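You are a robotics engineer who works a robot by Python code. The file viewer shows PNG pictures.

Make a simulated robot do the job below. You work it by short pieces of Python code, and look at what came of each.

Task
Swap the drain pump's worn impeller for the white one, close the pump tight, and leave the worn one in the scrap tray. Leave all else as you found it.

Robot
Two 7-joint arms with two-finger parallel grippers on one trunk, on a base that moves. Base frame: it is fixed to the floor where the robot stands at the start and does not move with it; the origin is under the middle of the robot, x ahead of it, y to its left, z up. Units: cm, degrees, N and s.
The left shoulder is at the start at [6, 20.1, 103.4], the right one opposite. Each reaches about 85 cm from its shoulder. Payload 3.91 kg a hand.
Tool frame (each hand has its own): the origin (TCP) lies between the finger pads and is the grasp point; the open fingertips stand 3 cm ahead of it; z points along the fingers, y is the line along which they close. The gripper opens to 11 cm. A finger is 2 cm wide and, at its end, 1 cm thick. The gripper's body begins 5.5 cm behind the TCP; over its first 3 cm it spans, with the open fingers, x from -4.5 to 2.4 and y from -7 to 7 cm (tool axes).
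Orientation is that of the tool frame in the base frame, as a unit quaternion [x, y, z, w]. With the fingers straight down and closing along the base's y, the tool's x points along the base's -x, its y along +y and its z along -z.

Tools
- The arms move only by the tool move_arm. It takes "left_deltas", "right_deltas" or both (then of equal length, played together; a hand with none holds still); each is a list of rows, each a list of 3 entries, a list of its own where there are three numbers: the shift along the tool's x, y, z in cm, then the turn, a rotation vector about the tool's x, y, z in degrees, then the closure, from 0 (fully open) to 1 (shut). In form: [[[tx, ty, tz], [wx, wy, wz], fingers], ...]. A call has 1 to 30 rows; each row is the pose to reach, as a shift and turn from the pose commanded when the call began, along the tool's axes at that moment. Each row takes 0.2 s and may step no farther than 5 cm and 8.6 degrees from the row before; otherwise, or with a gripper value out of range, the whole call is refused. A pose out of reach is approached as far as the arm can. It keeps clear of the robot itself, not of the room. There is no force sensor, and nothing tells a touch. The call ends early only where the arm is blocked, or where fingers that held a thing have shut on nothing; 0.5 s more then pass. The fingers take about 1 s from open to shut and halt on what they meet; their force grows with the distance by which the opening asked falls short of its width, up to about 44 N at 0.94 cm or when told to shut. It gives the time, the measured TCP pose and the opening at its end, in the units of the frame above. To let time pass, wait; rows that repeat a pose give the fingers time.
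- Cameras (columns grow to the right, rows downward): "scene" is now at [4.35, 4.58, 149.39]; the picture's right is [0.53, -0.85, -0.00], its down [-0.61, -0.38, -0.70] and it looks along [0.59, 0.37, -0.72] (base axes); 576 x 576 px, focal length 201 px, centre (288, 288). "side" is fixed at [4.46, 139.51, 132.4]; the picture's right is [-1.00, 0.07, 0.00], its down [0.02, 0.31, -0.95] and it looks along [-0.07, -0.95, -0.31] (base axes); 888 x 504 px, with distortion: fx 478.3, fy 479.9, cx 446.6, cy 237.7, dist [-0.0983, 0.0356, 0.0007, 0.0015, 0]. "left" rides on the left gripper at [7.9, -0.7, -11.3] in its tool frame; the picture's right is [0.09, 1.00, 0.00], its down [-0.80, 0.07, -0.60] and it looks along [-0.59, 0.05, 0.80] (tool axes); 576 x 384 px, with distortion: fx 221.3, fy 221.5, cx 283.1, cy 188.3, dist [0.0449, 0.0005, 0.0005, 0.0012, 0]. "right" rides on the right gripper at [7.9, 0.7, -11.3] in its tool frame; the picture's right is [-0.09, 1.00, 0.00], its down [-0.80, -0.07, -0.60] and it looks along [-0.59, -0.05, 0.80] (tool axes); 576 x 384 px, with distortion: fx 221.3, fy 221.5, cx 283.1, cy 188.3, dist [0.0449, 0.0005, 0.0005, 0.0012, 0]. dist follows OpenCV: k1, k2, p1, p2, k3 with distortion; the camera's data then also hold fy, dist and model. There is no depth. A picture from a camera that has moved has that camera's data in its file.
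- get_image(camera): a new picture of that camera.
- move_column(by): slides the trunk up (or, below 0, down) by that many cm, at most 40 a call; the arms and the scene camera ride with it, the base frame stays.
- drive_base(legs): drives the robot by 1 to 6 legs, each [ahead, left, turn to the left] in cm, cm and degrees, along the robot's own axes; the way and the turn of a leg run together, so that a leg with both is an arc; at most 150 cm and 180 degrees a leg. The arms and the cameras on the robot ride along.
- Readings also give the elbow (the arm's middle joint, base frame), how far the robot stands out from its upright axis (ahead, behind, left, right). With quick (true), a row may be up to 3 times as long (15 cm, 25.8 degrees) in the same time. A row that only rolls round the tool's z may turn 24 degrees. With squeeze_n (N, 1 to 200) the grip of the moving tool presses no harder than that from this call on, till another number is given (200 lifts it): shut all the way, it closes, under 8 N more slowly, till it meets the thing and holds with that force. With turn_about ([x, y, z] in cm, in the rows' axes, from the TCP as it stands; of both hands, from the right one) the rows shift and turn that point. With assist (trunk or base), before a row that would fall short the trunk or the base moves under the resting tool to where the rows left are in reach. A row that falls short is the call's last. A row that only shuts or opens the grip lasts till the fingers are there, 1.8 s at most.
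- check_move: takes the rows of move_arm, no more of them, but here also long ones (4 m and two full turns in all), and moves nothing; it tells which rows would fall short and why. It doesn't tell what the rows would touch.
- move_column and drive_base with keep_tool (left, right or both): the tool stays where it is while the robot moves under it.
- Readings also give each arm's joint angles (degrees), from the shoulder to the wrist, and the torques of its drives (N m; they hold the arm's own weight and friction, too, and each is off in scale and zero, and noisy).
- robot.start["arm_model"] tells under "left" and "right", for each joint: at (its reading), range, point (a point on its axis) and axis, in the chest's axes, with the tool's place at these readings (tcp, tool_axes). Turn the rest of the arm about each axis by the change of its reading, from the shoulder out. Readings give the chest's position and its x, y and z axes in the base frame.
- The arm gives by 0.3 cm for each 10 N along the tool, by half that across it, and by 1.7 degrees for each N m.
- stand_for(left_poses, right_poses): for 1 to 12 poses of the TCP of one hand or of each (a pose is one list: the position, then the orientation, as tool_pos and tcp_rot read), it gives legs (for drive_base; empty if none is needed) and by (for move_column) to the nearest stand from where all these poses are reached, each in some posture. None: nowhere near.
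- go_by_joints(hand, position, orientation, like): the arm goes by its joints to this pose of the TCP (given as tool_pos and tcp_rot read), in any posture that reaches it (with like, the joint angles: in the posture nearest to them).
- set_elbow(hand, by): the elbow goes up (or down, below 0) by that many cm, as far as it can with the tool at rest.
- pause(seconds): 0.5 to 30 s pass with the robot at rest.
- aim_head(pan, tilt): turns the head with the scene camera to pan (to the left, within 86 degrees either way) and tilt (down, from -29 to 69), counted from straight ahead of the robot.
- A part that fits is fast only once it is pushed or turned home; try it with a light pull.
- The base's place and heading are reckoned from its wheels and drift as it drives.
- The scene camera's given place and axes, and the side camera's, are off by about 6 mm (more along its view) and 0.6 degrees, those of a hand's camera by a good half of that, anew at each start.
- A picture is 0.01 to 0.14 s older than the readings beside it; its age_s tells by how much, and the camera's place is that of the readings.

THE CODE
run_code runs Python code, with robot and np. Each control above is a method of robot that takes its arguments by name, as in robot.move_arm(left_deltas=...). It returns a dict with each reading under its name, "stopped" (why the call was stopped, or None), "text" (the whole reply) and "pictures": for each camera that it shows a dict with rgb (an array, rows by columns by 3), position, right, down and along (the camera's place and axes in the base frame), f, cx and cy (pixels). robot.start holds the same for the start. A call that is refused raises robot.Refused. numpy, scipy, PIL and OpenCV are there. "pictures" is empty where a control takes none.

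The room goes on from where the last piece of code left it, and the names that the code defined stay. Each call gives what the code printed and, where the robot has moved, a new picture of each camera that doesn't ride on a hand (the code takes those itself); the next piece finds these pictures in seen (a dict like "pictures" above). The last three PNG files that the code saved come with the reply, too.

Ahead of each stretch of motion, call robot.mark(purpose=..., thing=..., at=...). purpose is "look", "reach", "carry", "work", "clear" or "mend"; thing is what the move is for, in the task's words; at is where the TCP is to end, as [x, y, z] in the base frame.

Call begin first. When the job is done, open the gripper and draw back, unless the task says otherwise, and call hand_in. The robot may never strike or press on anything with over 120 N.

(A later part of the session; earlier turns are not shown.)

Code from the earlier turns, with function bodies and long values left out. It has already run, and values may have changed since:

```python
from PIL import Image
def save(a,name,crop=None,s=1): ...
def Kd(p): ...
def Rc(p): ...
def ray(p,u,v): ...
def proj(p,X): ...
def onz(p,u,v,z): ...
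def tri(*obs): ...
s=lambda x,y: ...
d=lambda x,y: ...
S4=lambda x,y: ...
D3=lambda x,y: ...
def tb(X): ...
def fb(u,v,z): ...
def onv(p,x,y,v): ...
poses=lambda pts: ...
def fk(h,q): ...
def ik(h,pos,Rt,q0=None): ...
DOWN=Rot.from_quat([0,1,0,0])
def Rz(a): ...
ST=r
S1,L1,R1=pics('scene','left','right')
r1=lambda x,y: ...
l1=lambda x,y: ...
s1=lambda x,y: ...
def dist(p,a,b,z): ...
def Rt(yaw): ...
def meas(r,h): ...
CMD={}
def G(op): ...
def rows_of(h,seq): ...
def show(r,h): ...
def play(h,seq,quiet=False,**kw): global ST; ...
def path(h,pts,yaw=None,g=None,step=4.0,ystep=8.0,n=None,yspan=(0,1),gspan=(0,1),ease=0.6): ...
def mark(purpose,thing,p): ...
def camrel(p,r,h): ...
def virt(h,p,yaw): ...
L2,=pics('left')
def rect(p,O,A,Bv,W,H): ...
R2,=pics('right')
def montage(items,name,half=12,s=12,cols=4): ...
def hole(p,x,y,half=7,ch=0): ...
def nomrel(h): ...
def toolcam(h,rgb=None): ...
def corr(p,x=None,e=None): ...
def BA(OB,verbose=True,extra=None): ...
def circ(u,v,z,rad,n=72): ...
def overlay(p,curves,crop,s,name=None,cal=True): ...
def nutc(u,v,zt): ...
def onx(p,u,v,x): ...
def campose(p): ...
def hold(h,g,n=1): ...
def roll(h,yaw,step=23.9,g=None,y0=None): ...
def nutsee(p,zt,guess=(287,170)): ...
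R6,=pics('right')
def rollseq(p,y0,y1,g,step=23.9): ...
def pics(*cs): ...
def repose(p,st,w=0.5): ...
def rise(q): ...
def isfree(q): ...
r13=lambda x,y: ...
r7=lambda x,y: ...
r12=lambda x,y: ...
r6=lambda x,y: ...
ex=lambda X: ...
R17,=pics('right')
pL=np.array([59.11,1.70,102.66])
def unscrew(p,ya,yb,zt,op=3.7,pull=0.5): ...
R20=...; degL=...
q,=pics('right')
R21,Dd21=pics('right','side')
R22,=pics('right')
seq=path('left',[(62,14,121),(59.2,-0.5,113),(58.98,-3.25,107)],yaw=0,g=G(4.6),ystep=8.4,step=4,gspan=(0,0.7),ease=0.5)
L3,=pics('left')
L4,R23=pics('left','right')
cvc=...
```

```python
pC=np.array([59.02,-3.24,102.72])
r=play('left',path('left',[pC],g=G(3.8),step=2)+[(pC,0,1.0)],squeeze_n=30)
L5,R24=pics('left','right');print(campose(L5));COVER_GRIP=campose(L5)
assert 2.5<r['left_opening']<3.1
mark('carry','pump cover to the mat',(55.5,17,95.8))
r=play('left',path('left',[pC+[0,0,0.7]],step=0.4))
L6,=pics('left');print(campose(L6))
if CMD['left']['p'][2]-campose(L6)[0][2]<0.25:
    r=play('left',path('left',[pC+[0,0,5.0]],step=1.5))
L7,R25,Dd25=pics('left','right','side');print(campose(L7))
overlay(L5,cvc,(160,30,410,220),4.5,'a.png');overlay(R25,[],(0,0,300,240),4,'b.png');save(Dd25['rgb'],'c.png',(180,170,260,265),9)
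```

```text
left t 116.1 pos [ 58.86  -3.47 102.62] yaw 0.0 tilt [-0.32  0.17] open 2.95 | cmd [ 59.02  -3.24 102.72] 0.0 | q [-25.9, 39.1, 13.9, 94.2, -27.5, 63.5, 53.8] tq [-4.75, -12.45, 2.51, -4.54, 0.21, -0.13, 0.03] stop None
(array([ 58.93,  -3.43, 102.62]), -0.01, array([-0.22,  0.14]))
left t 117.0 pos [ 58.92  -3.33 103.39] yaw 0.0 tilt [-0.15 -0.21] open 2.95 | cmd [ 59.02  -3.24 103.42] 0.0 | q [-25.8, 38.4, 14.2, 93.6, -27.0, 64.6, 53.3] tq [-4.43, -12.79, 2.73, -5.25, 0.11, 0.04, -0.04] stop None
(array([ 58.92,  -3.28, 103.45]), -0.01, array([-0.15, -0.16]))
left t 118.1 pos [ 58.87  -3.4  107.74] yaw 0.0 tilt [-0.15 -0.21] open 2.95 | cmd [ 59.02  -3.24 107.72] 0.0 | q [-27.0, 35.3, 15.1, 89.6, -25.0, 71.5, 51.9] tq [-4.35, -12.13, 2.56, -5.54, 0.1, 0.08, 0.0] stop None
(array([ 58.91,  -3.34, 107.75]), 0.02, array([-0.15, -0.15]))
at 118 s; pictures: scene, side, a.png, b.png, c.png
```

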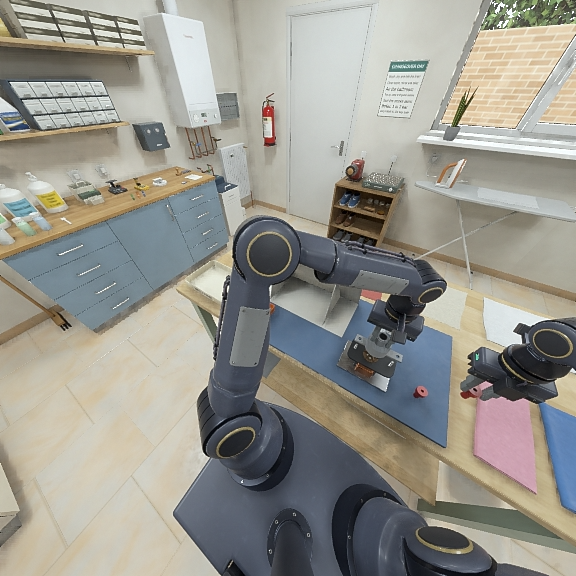

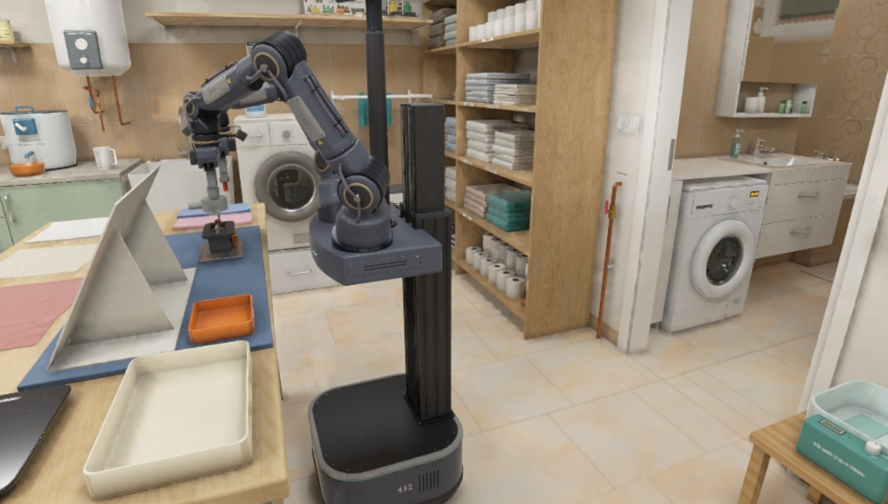

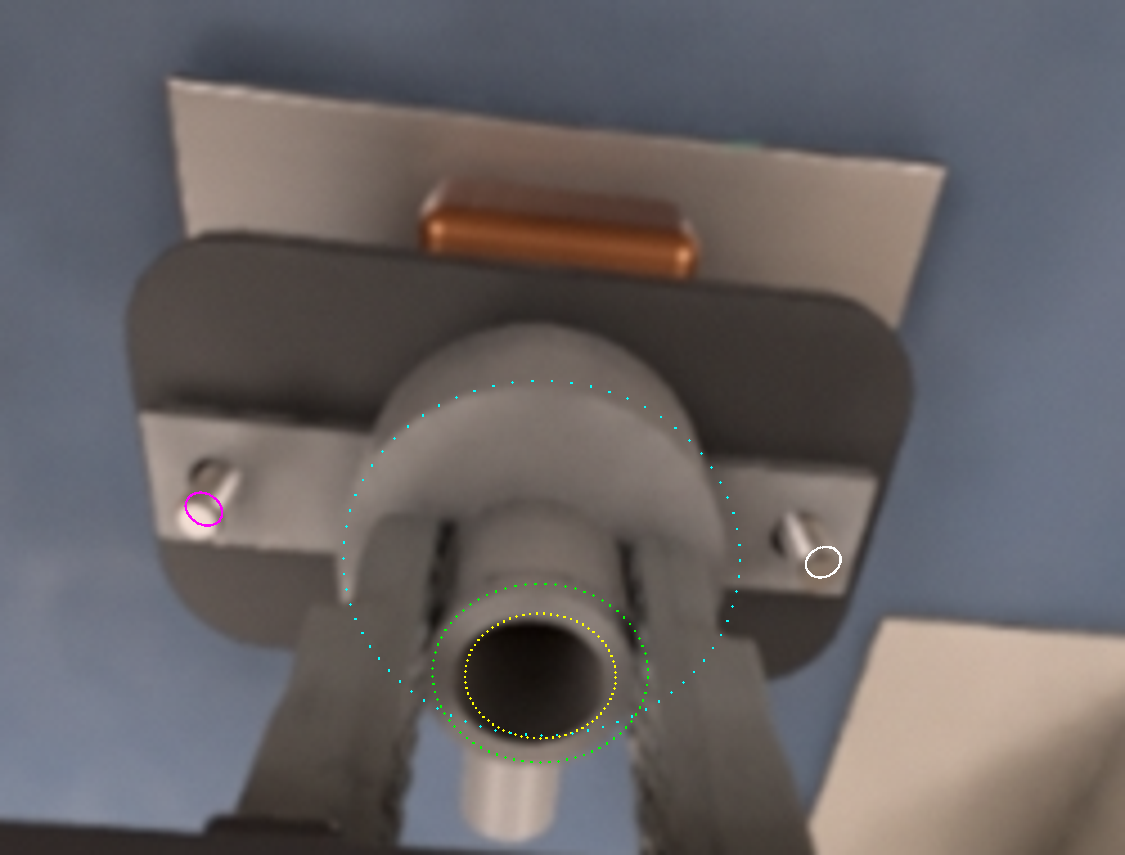

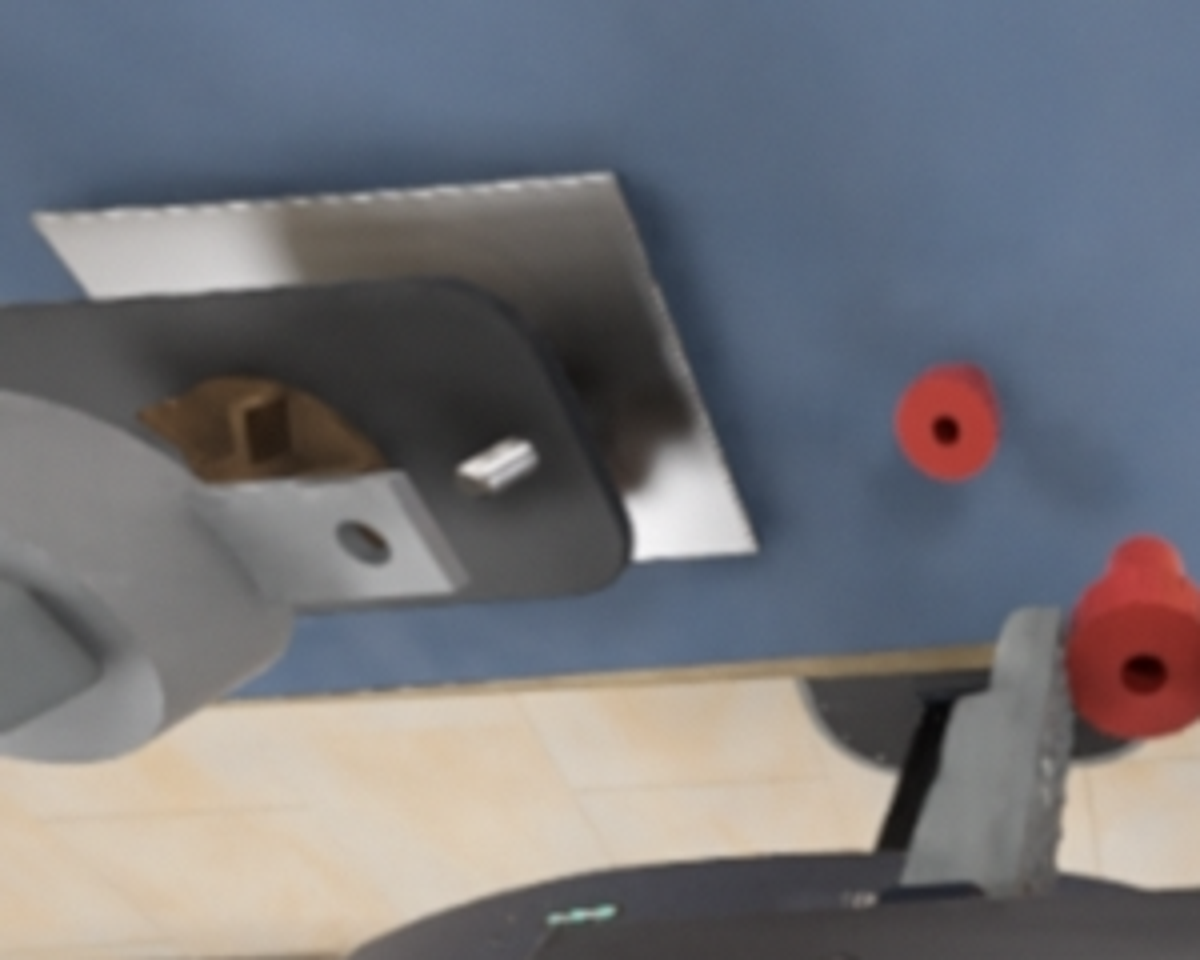

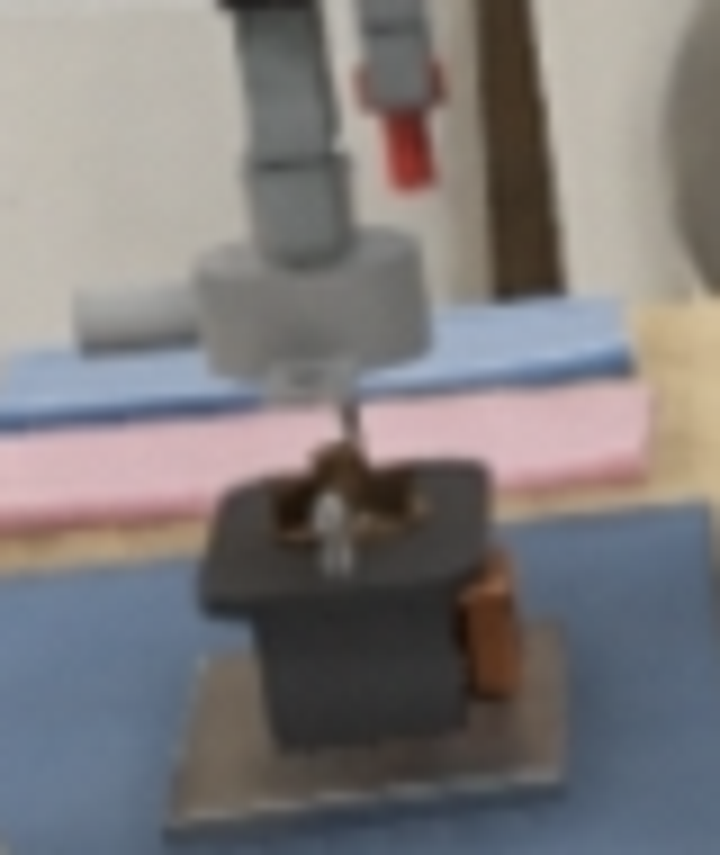

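```python
pM=np.array([55.5,17,95.7])
r=play('left',path('left',[(57,9,107.3),(55.5,17,101),(55.5,17,96.4)],step=4)+[(pM+[0,0,0.3],0,1.0),(pM,0,1.0)])
L8,R26,S26=pics('left','right','scene');print(campose(L8))
overlay(L8,[],(100,30,460,220),3.2,'a.png');overlay(R26,[],(0,70,170,170),7,'b.png')
```

```text
left t 121.0 pos [55.28 16.87 95.83] yaw 0.0 tilt [-0.15 -0.21] open 2.95 | cmd [55.5 17.  95.7] 0.0 | q [-2.5, 24.0, 5.9, 119.1, -32.2, 44.8, 32.9] tq [-3.56, -9.71, 1.84, -3.93, -0.04, -0.06, -0.01] stop None
(array([55.34, 16.92, 95.84]), 0.01, array([-0.16, -0.17]))
at 121 s; pictures: scene, side, a.png, b.png
```

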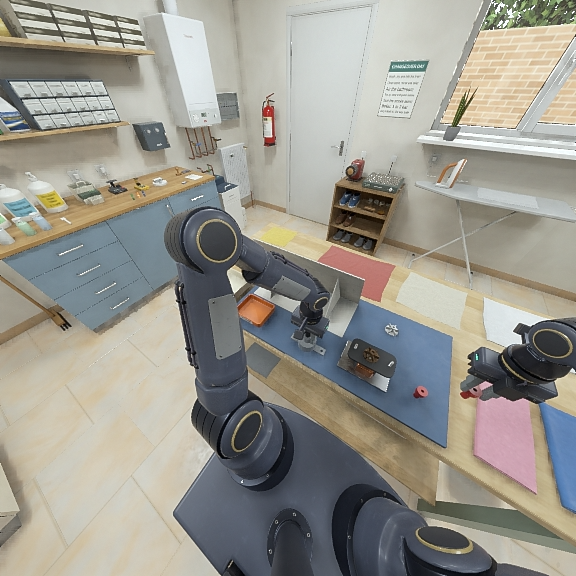

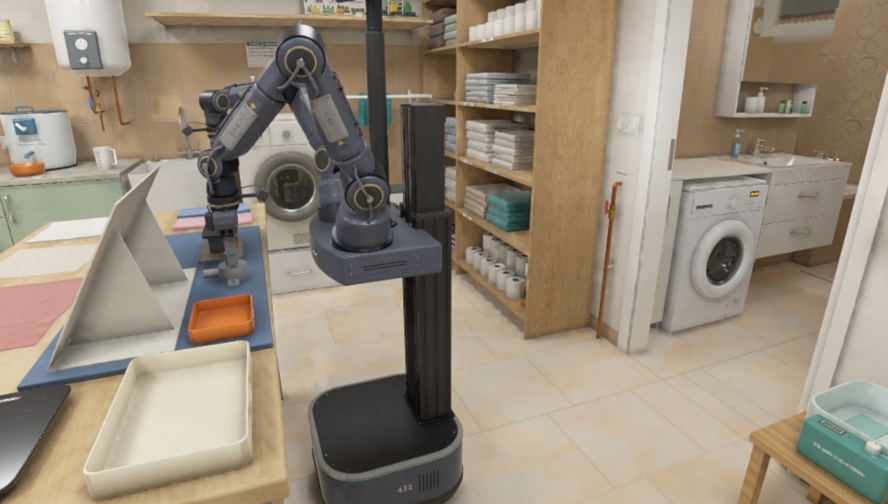

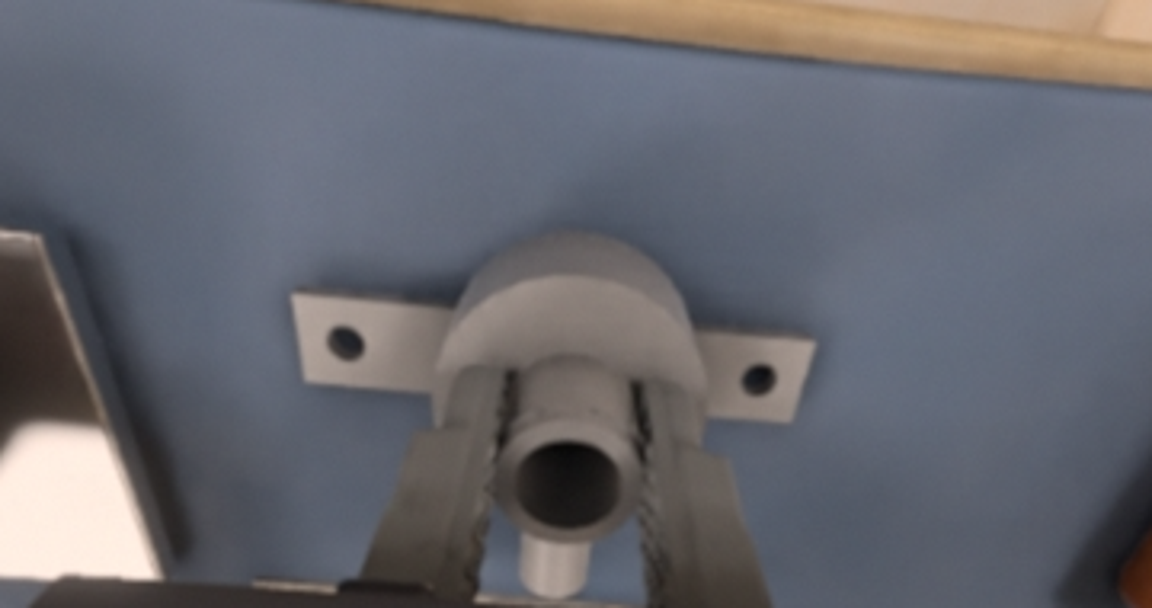

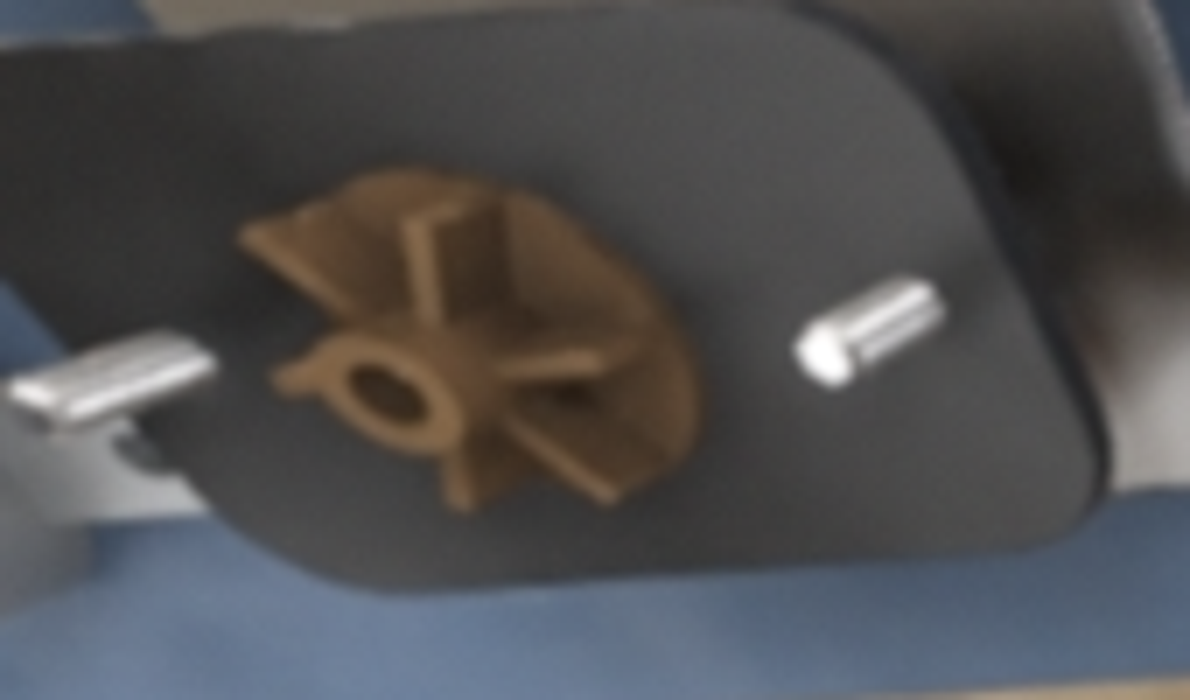

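```python
r26=lambda x,y:(corr(R26),x/7,70+y/7)
def onaxis(p,x,y,uv):
    o,r_=ray(p,x,y);o=tb(o);r_=tb(r_);t=((np.array(uv)-o[:2])@r_[:2])/(r_[:2]@r_[:2]);return o+t*r_
print('hub top',onaxis(*r26(387,394),(58.96,-3.29)))
print('stud tip R',onaxis(*r26(822,358),(58.97,-9.07)),'base',onaxis(*r26(917,303),(58.97,-9.07)))
for z in (97.6,97.8):
    T=[tb(onz(*r26(x,y),z)) for x,y in [(243,235),(415,217),(602,360),(614,498),(463,508),(275,380)]]
    T=np.array(T);c_=T.mean(0);print(z,c_,np.linalg.norm(T-c_,axis=1),np.degrees(np.arctan2(*(T-c_)[:,1::-1].T)))
def impc(u,v,zt,ang,rv=2.3,hv=0.6,H=2.4,rd=2.45,td=0.3):
    cs=[circ(u,v,zt,0.8,30),circ(u,v,zt,0.4,20),circ(u,v,zt-H+td,rd),circ(u,v,zt-H,rd)];pts=[]
    for k in range(6):
        a=np.radians(ang+60*k)
        pts+=[fb(u+q*np.cos(a),v+q*np.sin(a),zt-hv) for q in np.linspace(.8,rv,8)]+[fb(u+rv*np.cos(a),v+rv*np.sin(a),z) for z in np.linspace(zt-hv,zt-H+td,8)]
    return cs+[np.array(pts)]
ims=[]
for q in [R17,R2,L3,L2,R6,R1]:
    x,y=proj(corr(q),fb(77.69,-7.96,90.2))[0];x=int(x);y=int(y)
    ims.append(overlay(q,[circ(77.69,-7.96,91.34,0.8,20)],(x-32,y-28,x+32,y+28),6.5));print(x-32,y-28)
def grid(ims,name,cols=3):
    w=max(i.width for i in ims);h=max(i.height for i in ims);M=Image.new('RGB',(w*cols,h*((len(ims)+cols-1)//cols)))
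    for k,i in enumerate(ims): M.paste(i,(k%cols*w,k//cols*h))
    M.save(name)
grid(ims,'a.png')
```

```text
hub top [58.98 -3.28 98.44]
stud tip R [59.   -9.06 98.26] base [59.01 -9.06 95.94]
97.6 [58.99 -3.31 97.6 ] [2.24 2.26 2.25 2.27 2.23 2.24] [  32.03  -29.33  -89.81 -149.9   151.2    88.97]
97.8 [59.04 -3.52 97.8 ] [2.21 2.24 2.23 2.25 2.21 2.22] [  32.03  -29.33  -89.81 -149.9   151.2    88.97]
433 77
379 119
131 101
487 -14
354 179
270 175
at 121 s; pictures: a.png
```

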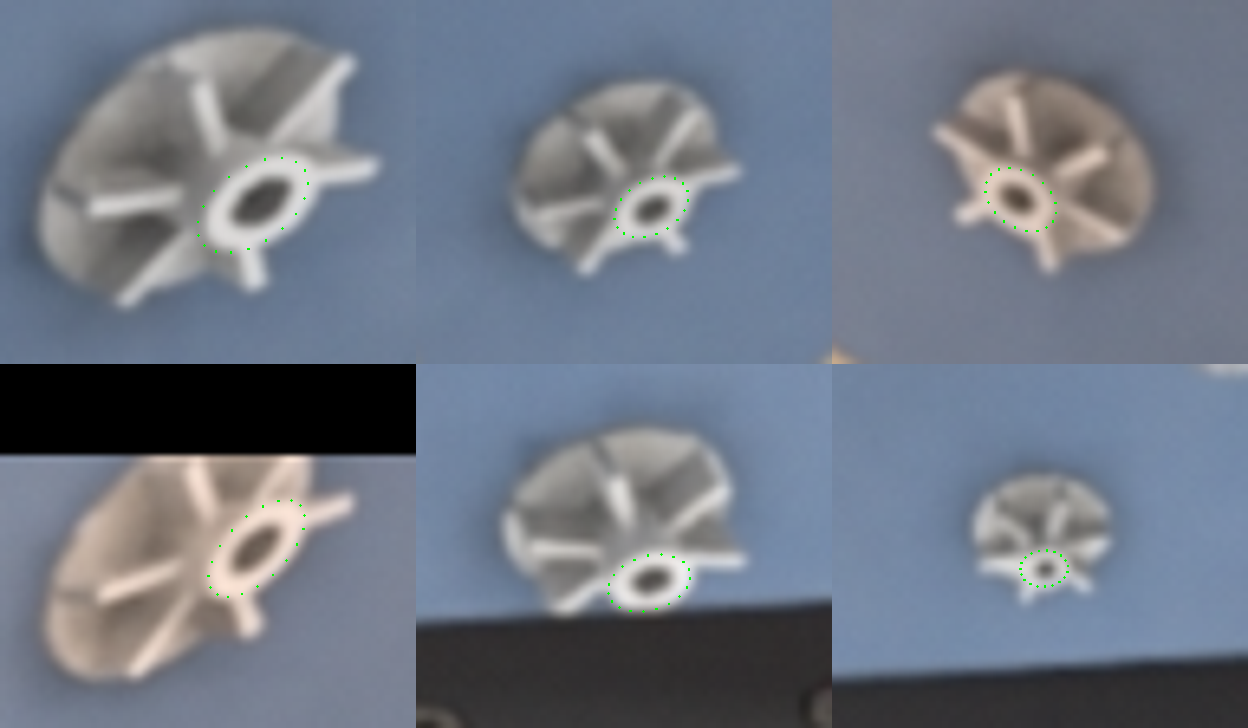

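```python
for q,x0,y0,pts in [(R17,433,77,[(90,210),(200,82),(352,58),(378,167),(254,288),(122,304)]),(R2,379,119,[(525-416,216),(590-416,131),(695-416,109),(740-416,170),(680-416,251),(583-416,272)]),(L3,131,101,[(937-832,128),(1013-832,98),(1106-832,152),(1123-832,237),(1050-832,269),(957-832,217)])]:
    T=np.array([tb(onz(corr(q),x0+x/6.5,y0+y/6.5,90.54)) for x,y in pts]);c_=T.mean(0);a=np.degrees(np.arctan2(*(T-c_)[:,1::-1].T))
    print(c_,np.linalg.norm(T-c_,axis=1),a,np.degrees(np.angle(np.exp(6j*np.radians(a)).sum()))/6)
AW=np.degrees(np.angle(np.exp(6j*np.radians(a)).sum()))/6
i1=overlay(R26,impc(58.97,-3.29,98.42,30,hv=.8,rd=2.4),(20,80,115,155),7)
i2=overlay(R17,impc(77.69,-7.96,91.34,AW,hv=.8,rd=2.4),(430,72,500,132),9)
grid([i1,i2],'a.png',2)
```

```text
[77.81 -7.94 90.54] [2.23 2.25 2.27 2.29 2.23 2.24] [ 160.84   99.93   39.77  -19.65  -81.52 -140.51] -20.1889641342659
[77.68 -7.99 90.54] [2.48 2.27 2.24 2.31 2.28 2.24] [-141.04  159.05   98.75   39.8   -19.22  -78.29] -20.15985806657526
[77.7  -8.05 90.54] [2.26 2.17 2.23 2.26 2.25 2.28] [ -81.17 -140.04  159.94  100.99   40.1   -20.91] -20.180153182354026
at 121 s; pictures: a.png
```

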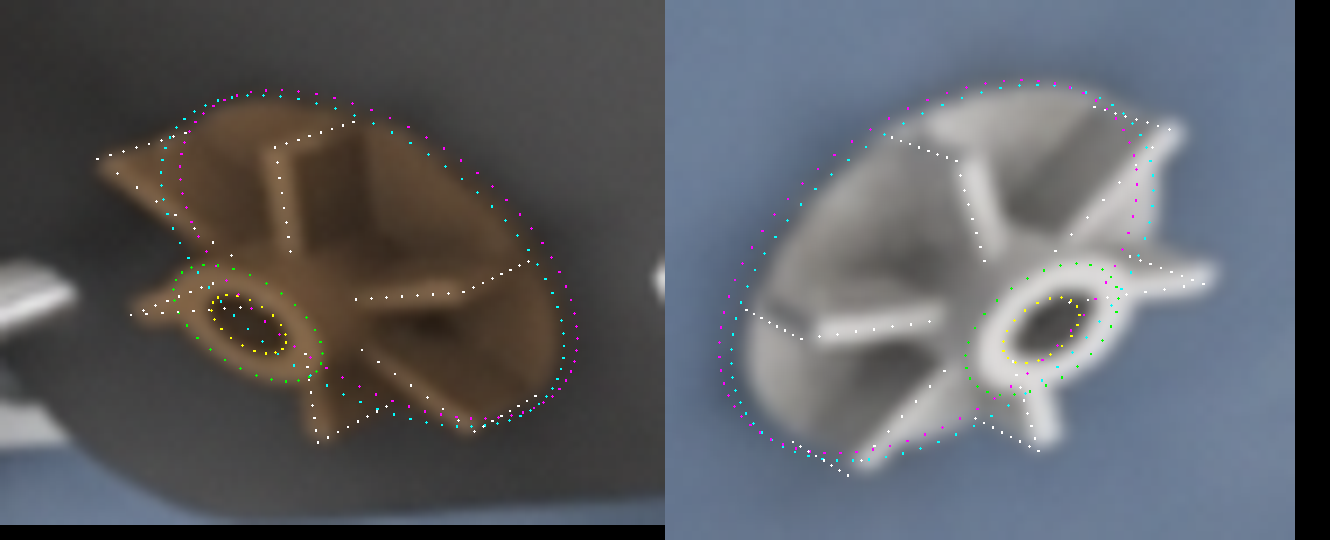

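```python
mark('clear','pump cover',(55.5,17,99.5))
pM=np.array([55.5,17,95.62])
r=play('left',[(pM,0,1.0),(pM,0,G(4.4))])
L9,=pics('left');print(campose(L9))
mark('reach','worn impeller',(58.97,-3.29,100.7))
r=play('left',path('left',[(55.5,17,100),(56.8,9,104.3),(59.03,-3.22,103.6)],g=G(3.0),gspan=(0.45,1),step=4))
L10,R27=pics('left','right');print(campose(L10))
cw=impc(58.97,-3.29,98.42,30,hv=.8,rd=2.3)
g_=proj(corr(L10),fb(58.97,-3.29,98.42))[0];o=hole(L10,*g_,7);print(g_,o[1:],tb(onz(corr(L10),o[1],o[2],98.42)))
overlay(L9,[],(100,30,460,220),3.2,'a.png');overlay(L10,cw,(190,60,380,200),6,'b.png')
```

```text
left t 121.7 pos [55.41 16.84 95.73] yaw 0.0 tilt [-0.26 -0.19] open 4.41 | cmd [55.5  17.   95.62] 0.0 | q [-2.5, 24.2, 5.8, 119.2, -32.4, 44.5, 33.0] tq [-3.7, -10.4, 2.04, -3.67, 0.06, 0.05, -0.01] stop None
(array([55.42, 16.97, 95.74]), 0.02, array([-0.26, -0.15]))
left t 124.4 pos [ 58.96  -3.4  103.63] yaw 0.0 tilt [-0.36 -0.06] open 2.95 | cmd [ 59.03  -3.22 103.6 ] 0.0 | q [-25.6, 38.4, 14.7, 93.1, -27.2, 65.3, 53.5] tq [-4.02, -13.36, 2.59, -5.01, 0.04, 0.03, -0.04] stop None
(array([ 59.  ,  -3.35, 103.68]), 0.03, array([-0.29, -0.02]))
[279.83 146.05] (np.float64(279.54997762277725), np.float64(146.3249453508519)) [59.   -3.31 98.42]
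at 124 s; pictures: scene, side, a.png, b.png
```

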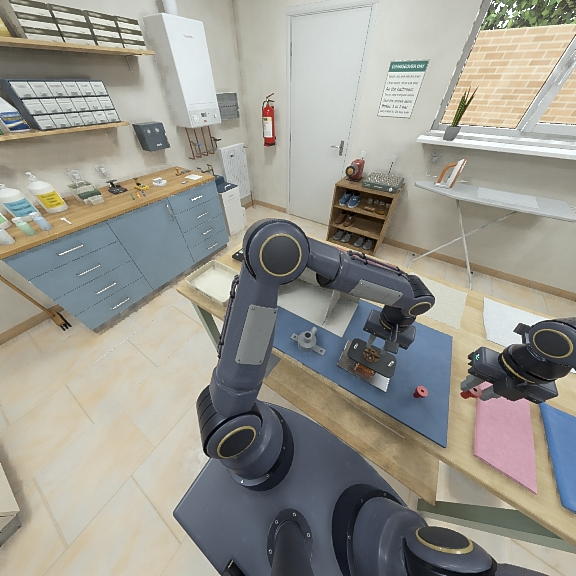

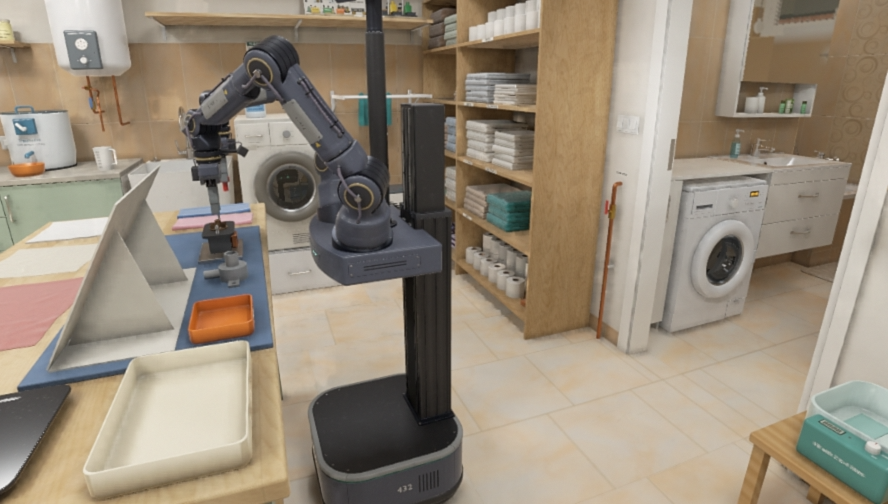

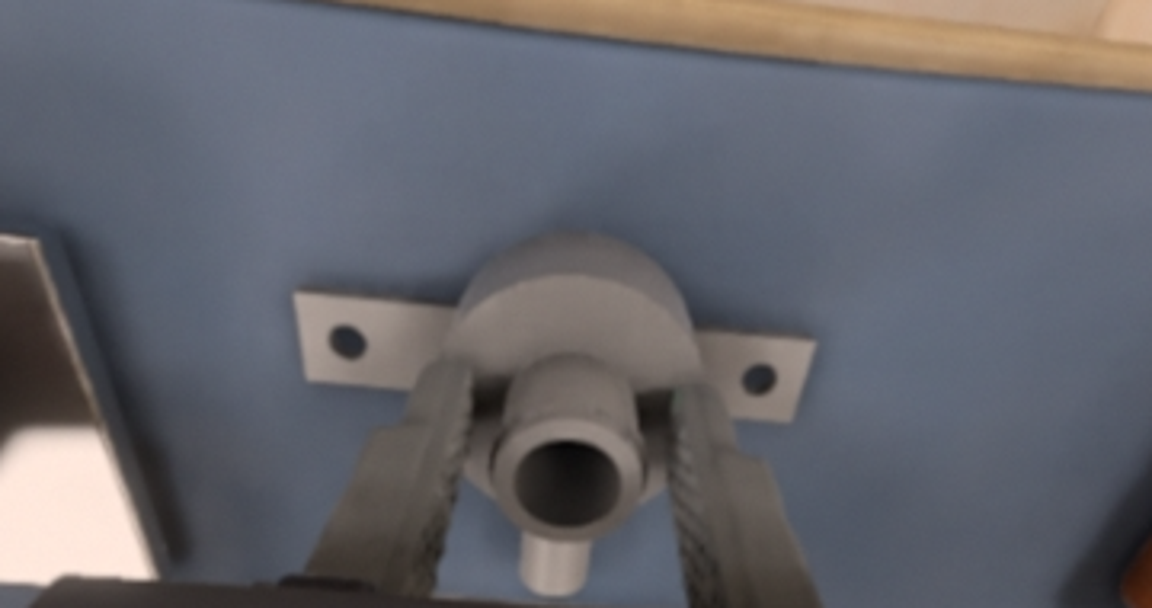

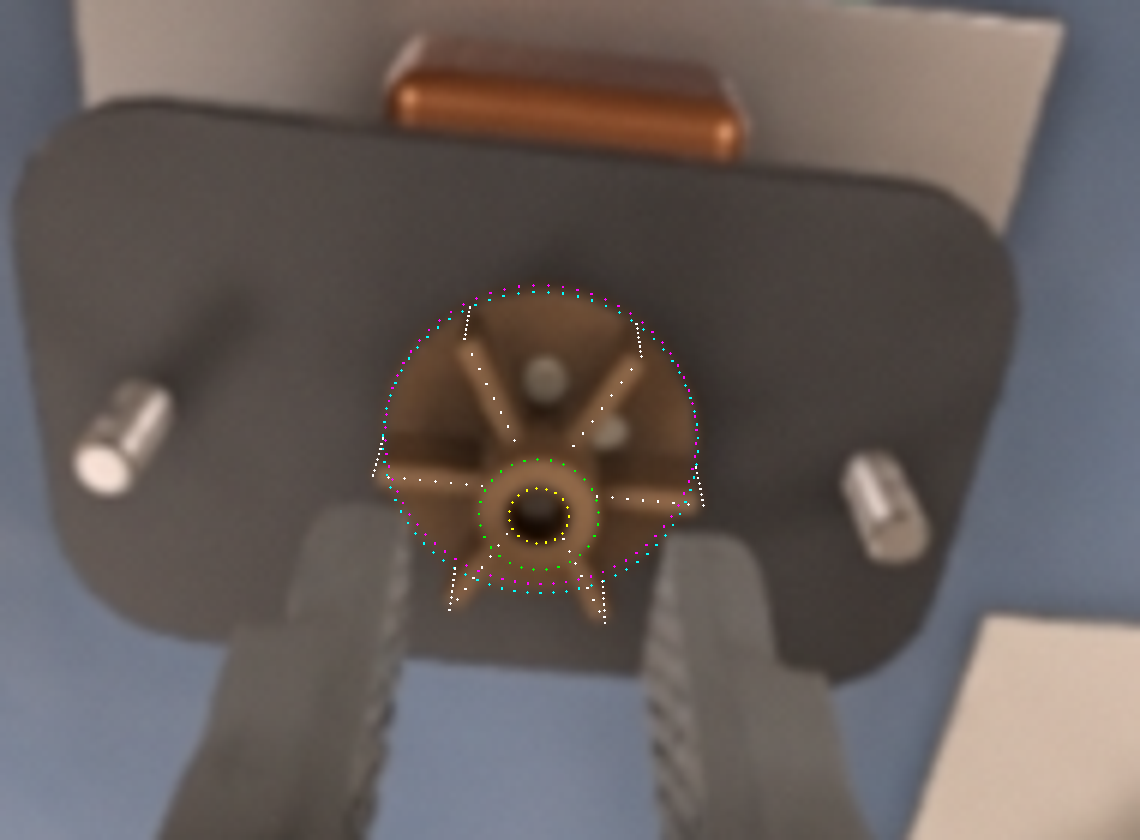

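```python
pI=np.array([59.05,-3.2,100.64])
r=play('left',path('left',[pI],g=G(2.5),step=1.5)+[(pI,0,1.0)],squeeze_n=200)
L11,R28=pics('left','right');print(campose(L11));o=hole(L11,279,167,8);print(o[1:]);IMP_PX=hole(*o,8)[1:];print(IMP_PX)
assert 1.2<r['left_opening']<1.9
mark('work','pull the worn impeller off the shaft',(58.97,-3.29,104.5))
r=play('left',path('left',[pI+[0,0,0.9]],step=0.35,ease=0))
L12,R29=pics('left','right');print(campose(L12),hole(L12,*IMP_PX,8)[1:])
overlay(L11,cw,(190,80,380,220),6,'a.png');grid([overlay(q,[],(0,30,200,200),3) for q in (R28,R29)],'b.png',2)
```

```text
left t 125.6 pos [ 59.01  -3.24 100.8 ] yaw 0.0 tilt [-0.34  0.05] open 1.45 | cmd [ 59.05  -3.2  100.64] 0.0 | q [-25.2, 40.8, 13.5, 95.1, -28.4, 61.0, 54.3] tq [-3.57, -11.45, 1.85, -3.73, -0.16, -0.33, 0.01] stop None
(array([ 59.07,  -3.26, 100.84]), 0.09, array([-0.29,  0.03]))
(np.float64(278.0910809154066), np.float64(164.83569166326114))
(np.float64(278.08819943845845), np.float64(164.82597624098452))
left t 126.5 pos [ 58.93  -3.41 101.5 ] yaw 0.0 tilt [-0.32  0.17] open 1.45 | cmd [ 59.05  -3.2  101.54] 0.0 | q [-25.6, 40.2, 13.7, 94.6, -28.1, 62.2, 54.3] tq [-5.36, -13.25, 3.01, -4.78, 0.33, 0.01, -0.04] stop None
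(array([ 59.  ,  -3.42, 101.5 ]), 0.05, array([-0.27,  0.15])) (np.float64(278.1376073224119), np.float64(163.93090780957982))
at 127 s; pictures: scene, side, a.png, b.png
```

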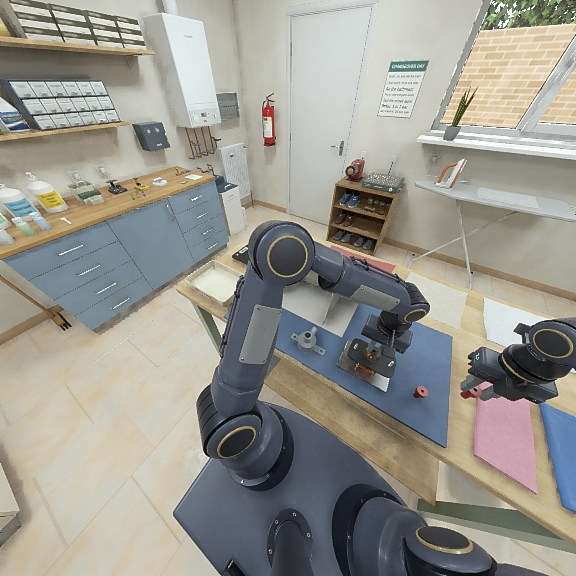

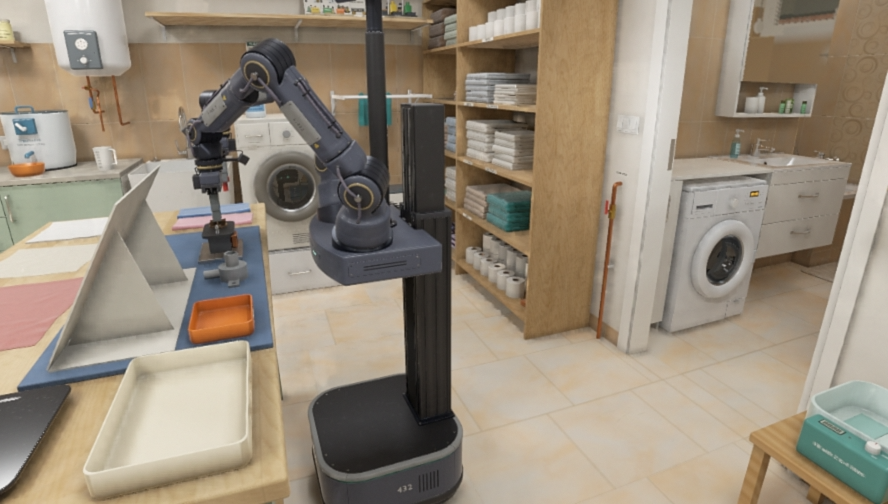

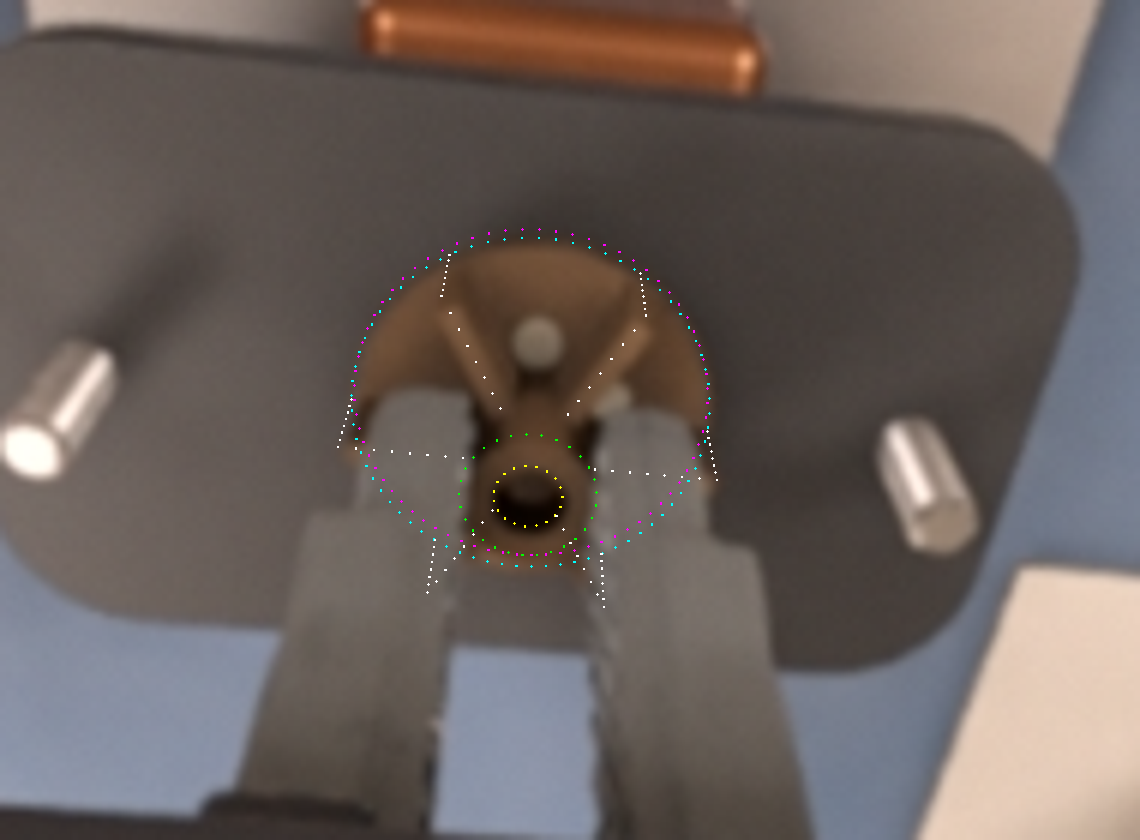

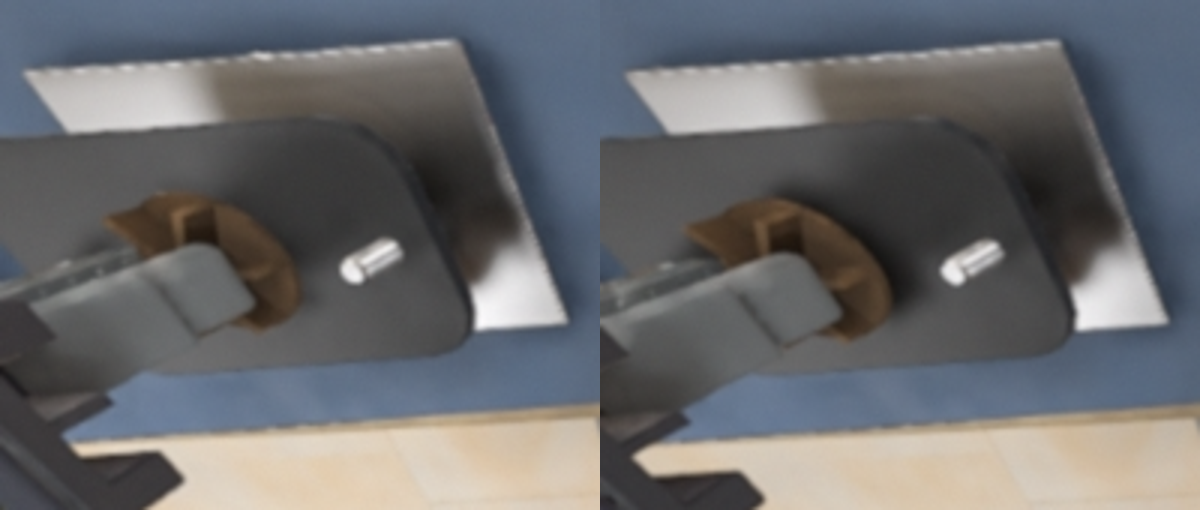

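```python
T=np.array([tb(onz(corr(L1),x/2,y/2,91.7)) for x,y in [(703,133),(864,146),(803,275),(670,265)]]);print(T,T.mean(0))
TR=T.mean(0)
r=play('left',path('left',[pI+[0,0,3.6]],step=1.2))
L13,R30,Dd30=pics('left','right','side');print(campose(L13),hole(L13,*IMP_PX,8)[1:])
assert 1.2<r['left_opening']<1.9
mark('carry','worn impeller to the scrap tray',(TR[0],TR[1],94.1))
r=play('left',path('left',[(57.5,15,105.5),(TR[0],TR[1]-6,103),(TR[0],TR[1],97)],step=4.5))
L14,R31,Dd31=pics('left','right','side');print(campose(L14),hole(L14,*IMP_PX,8)[1:])
overlay(L14,[],(0,0,576,240),2,'a.png');overlay(R31,[],(0,70,170,170),7,'b.png');save(Dd31['rgb'],'c.png',(175,250,275,355),9)
```

```text
[[51.36 34.86 91.7 ]
 [51.3  48.29 91.7 ]
 [62.59 48.12 91.7 ]
 [62.68 34.88 91.7 ]] [56.98 41.54 91.7 ]
left t 127.5 pos [ 58.89  -3.32 104.27] yaw 0.2 tilt [-0.34  0.05] open 1.45 | cmd [ 59.05  -3.2  104.24] 0.0 | q [-26.0, 38.0, 14.5, 92.7, -26.6, 66.2, 53.2] tq [-4.83, -13.06, 2.31, -5.16, 0.05, 0.1, 0.01] stop None
(array([ 58.93,  -3.36, 104.24]), 0.13, array([-0.34,  0.04])) (np.float64(278.2069605253799), np.float64(163.7787560345662))
left t 131.7 pos [56.89 41.5  96.92] yaw -0.1 tilt [0.02 0.11] open 1.45 | cmd [56.98 41.54 97.  ] 0.0 | q [26.5, 20.2, -2.7, 101.5, -21.7, 50.4, -15.9] tq [-3.87, -13.05, 1.91, -4.55, 0.08, 0.13, 0.01] stop None
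(array([56.93, 41.47, 96.9 ]), 0.01, array([-0.01,  0.07])) (np.float64(279.75175420785047), np.float64(164.33308446949604))
at 132 s; pictures: scene, side, a.png, b.png, c.png
```

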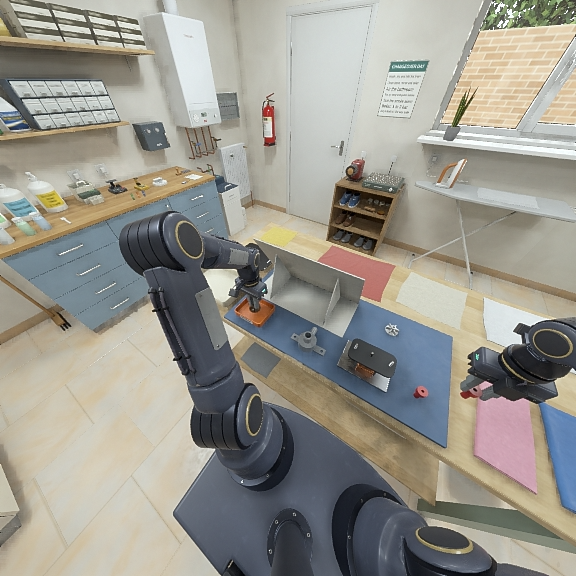

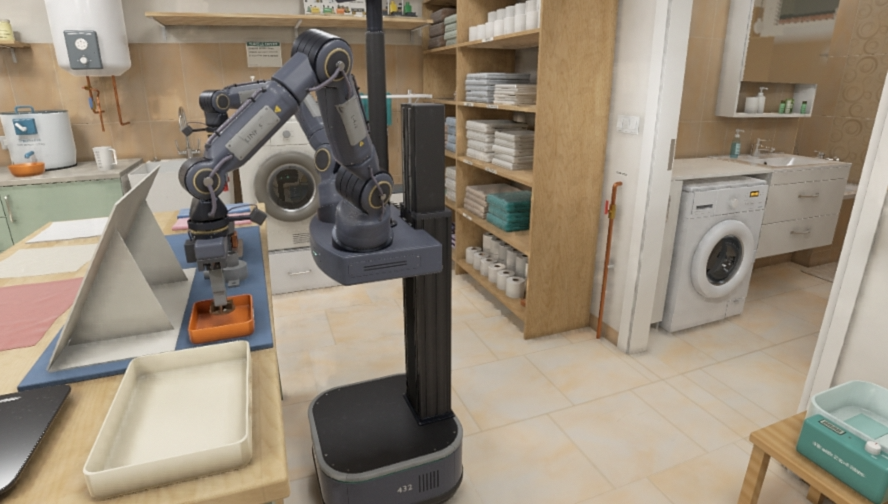

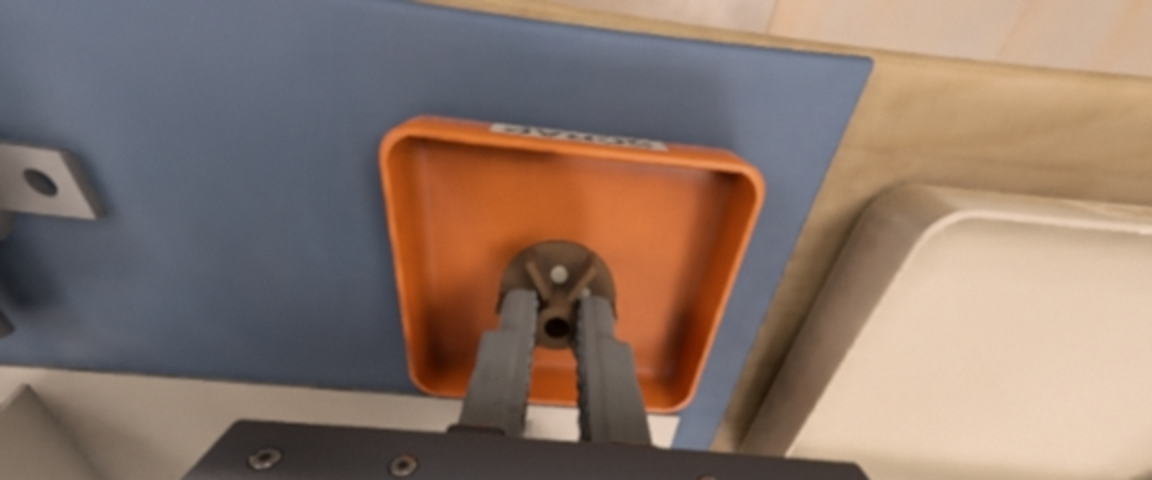

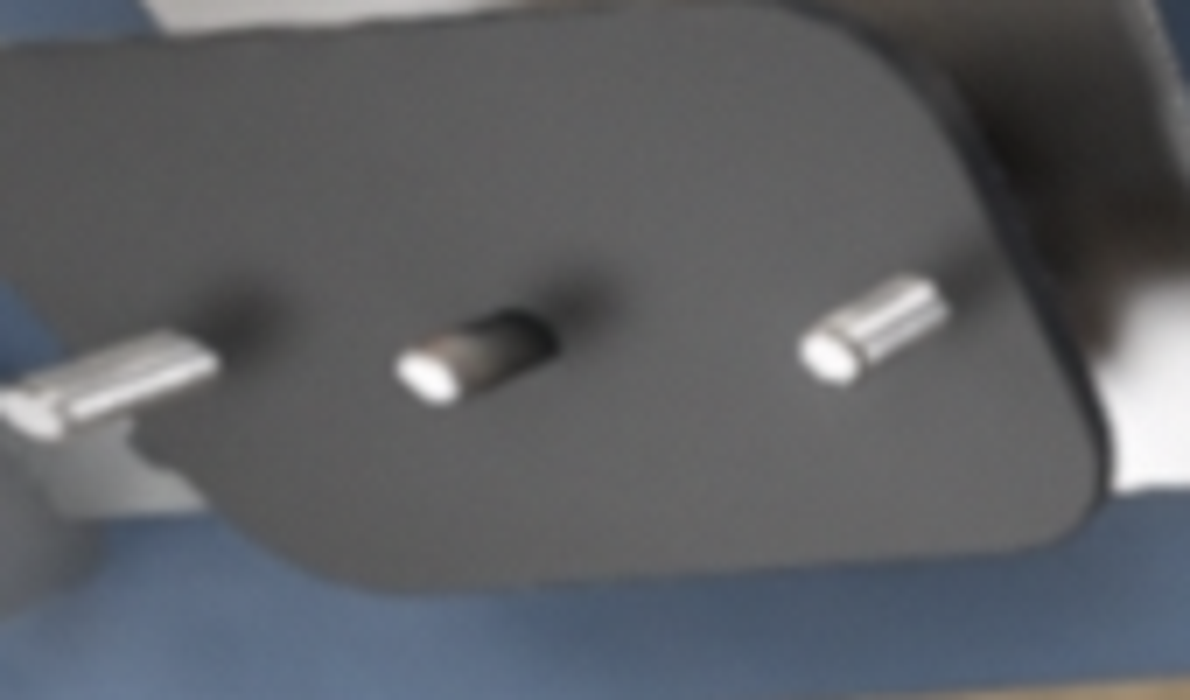

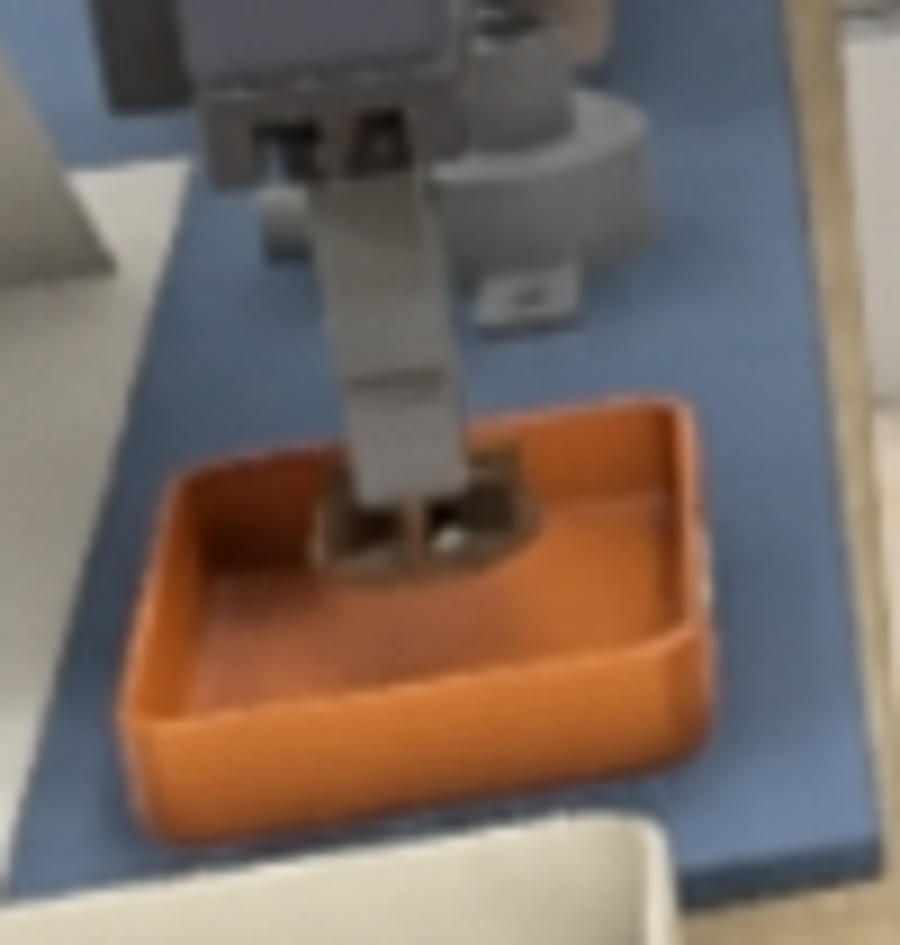

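```python
pT=np.array([TR[0],TR[1],94.05])
r=play('left',path('left',[pT],step=1.5))
L15,=pics('left');print(campose(L15))
mark('clear','worn impeller',(TR[0],TR[1],97))
r=play('left',[(pT,0,G(3.0)),(pT+[0,0,1],0,G(3.0)),(pT+[0,0,3],0,G(3.0))])
L16,=pics('left')
grid([overlay(q,[],(230,105,330,195),5) for q in (L11,L13,L14,L15)],'a.png',2)
overlay(L16,[],(0,0,576,240),2,'b.png')
for p,y in [((77.7,-8,93.7),0),((77.7,-8,93.7),-30),((77.7,-8,100),-30),((70,-8,103),-30)]:
    q,e=ik('left',np.array(p)-tb(ST['chest position']),(Rz(y)*DOWN).as_matrix(),[-20,70,15,45,-30,70,40]);pts=fk('left',q)[2];print(q,e,'elbow',pts[3]+tb(ST['chest position']),'wrist',pts[5]+tb(ST['chest position']))
print(tb(ST['chest position']))
```

```text
left t 132.4 pos [56.87 41.3  94.14] yaw -0.1 tilt [0.04 0.23] open 1.45 | cmd [56.98 41.54 94.05] 0.0 | q [27.0, 23.3, -3.4, 102.7, -22.5, 46.0, -15.2] tq [-3.72, -10.23, 1.26, -3.02, 0.08, 0.18, 0.05] stop None
(array([56.9 , 41.33, 94.17]), -0.05, array([0.01, 0.15]))
left t 133.9 pos [56.86 41.15 97.06] yaw 0.0 tilt [-0.21  0.15] open 2.97 | cmd [56.98 41.54 97.05] 0.0 | q [26.0, 20.0, -2.9, 101.6, -21.7, 50.5, -15.6] tq [-3.73, -12.17, 1.84, -4.54, 0.04, 0.1, 0.04] stop None
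[-21.97  75.61  13.26  40.35 -31.65  76.53  37.22] 0.0005663777960598476 elbow [ 53.54  10.35 121.47] wrist [ 77.7  -8.  114.2]
[-20.73  75.95  17.14  40.34 -35.44  77.29   8.37] 0.001074025136428211 elbow [ 53.84  10.89 121.07] wrist [ 77.7  -8.  114.2]
[-22.98  72.46  17.64  35.91 -34.16  84.92   6.88] 0.0015567710955853144 elbow [ 52.84  10.65 123.27] wrist [ 77.7  -8.  120.5]
[-22.7   58.04  20.85  61.57 -34.46  78.02  18.1 ] 0.0005198898960291289 elbow [ 49.62  14.71 129.98] wrist [ 70.   -8.  123.5]
[ 17.32  -1.12 109.31]
at 134 s; pictures: scene, side, a.png, b.png
```

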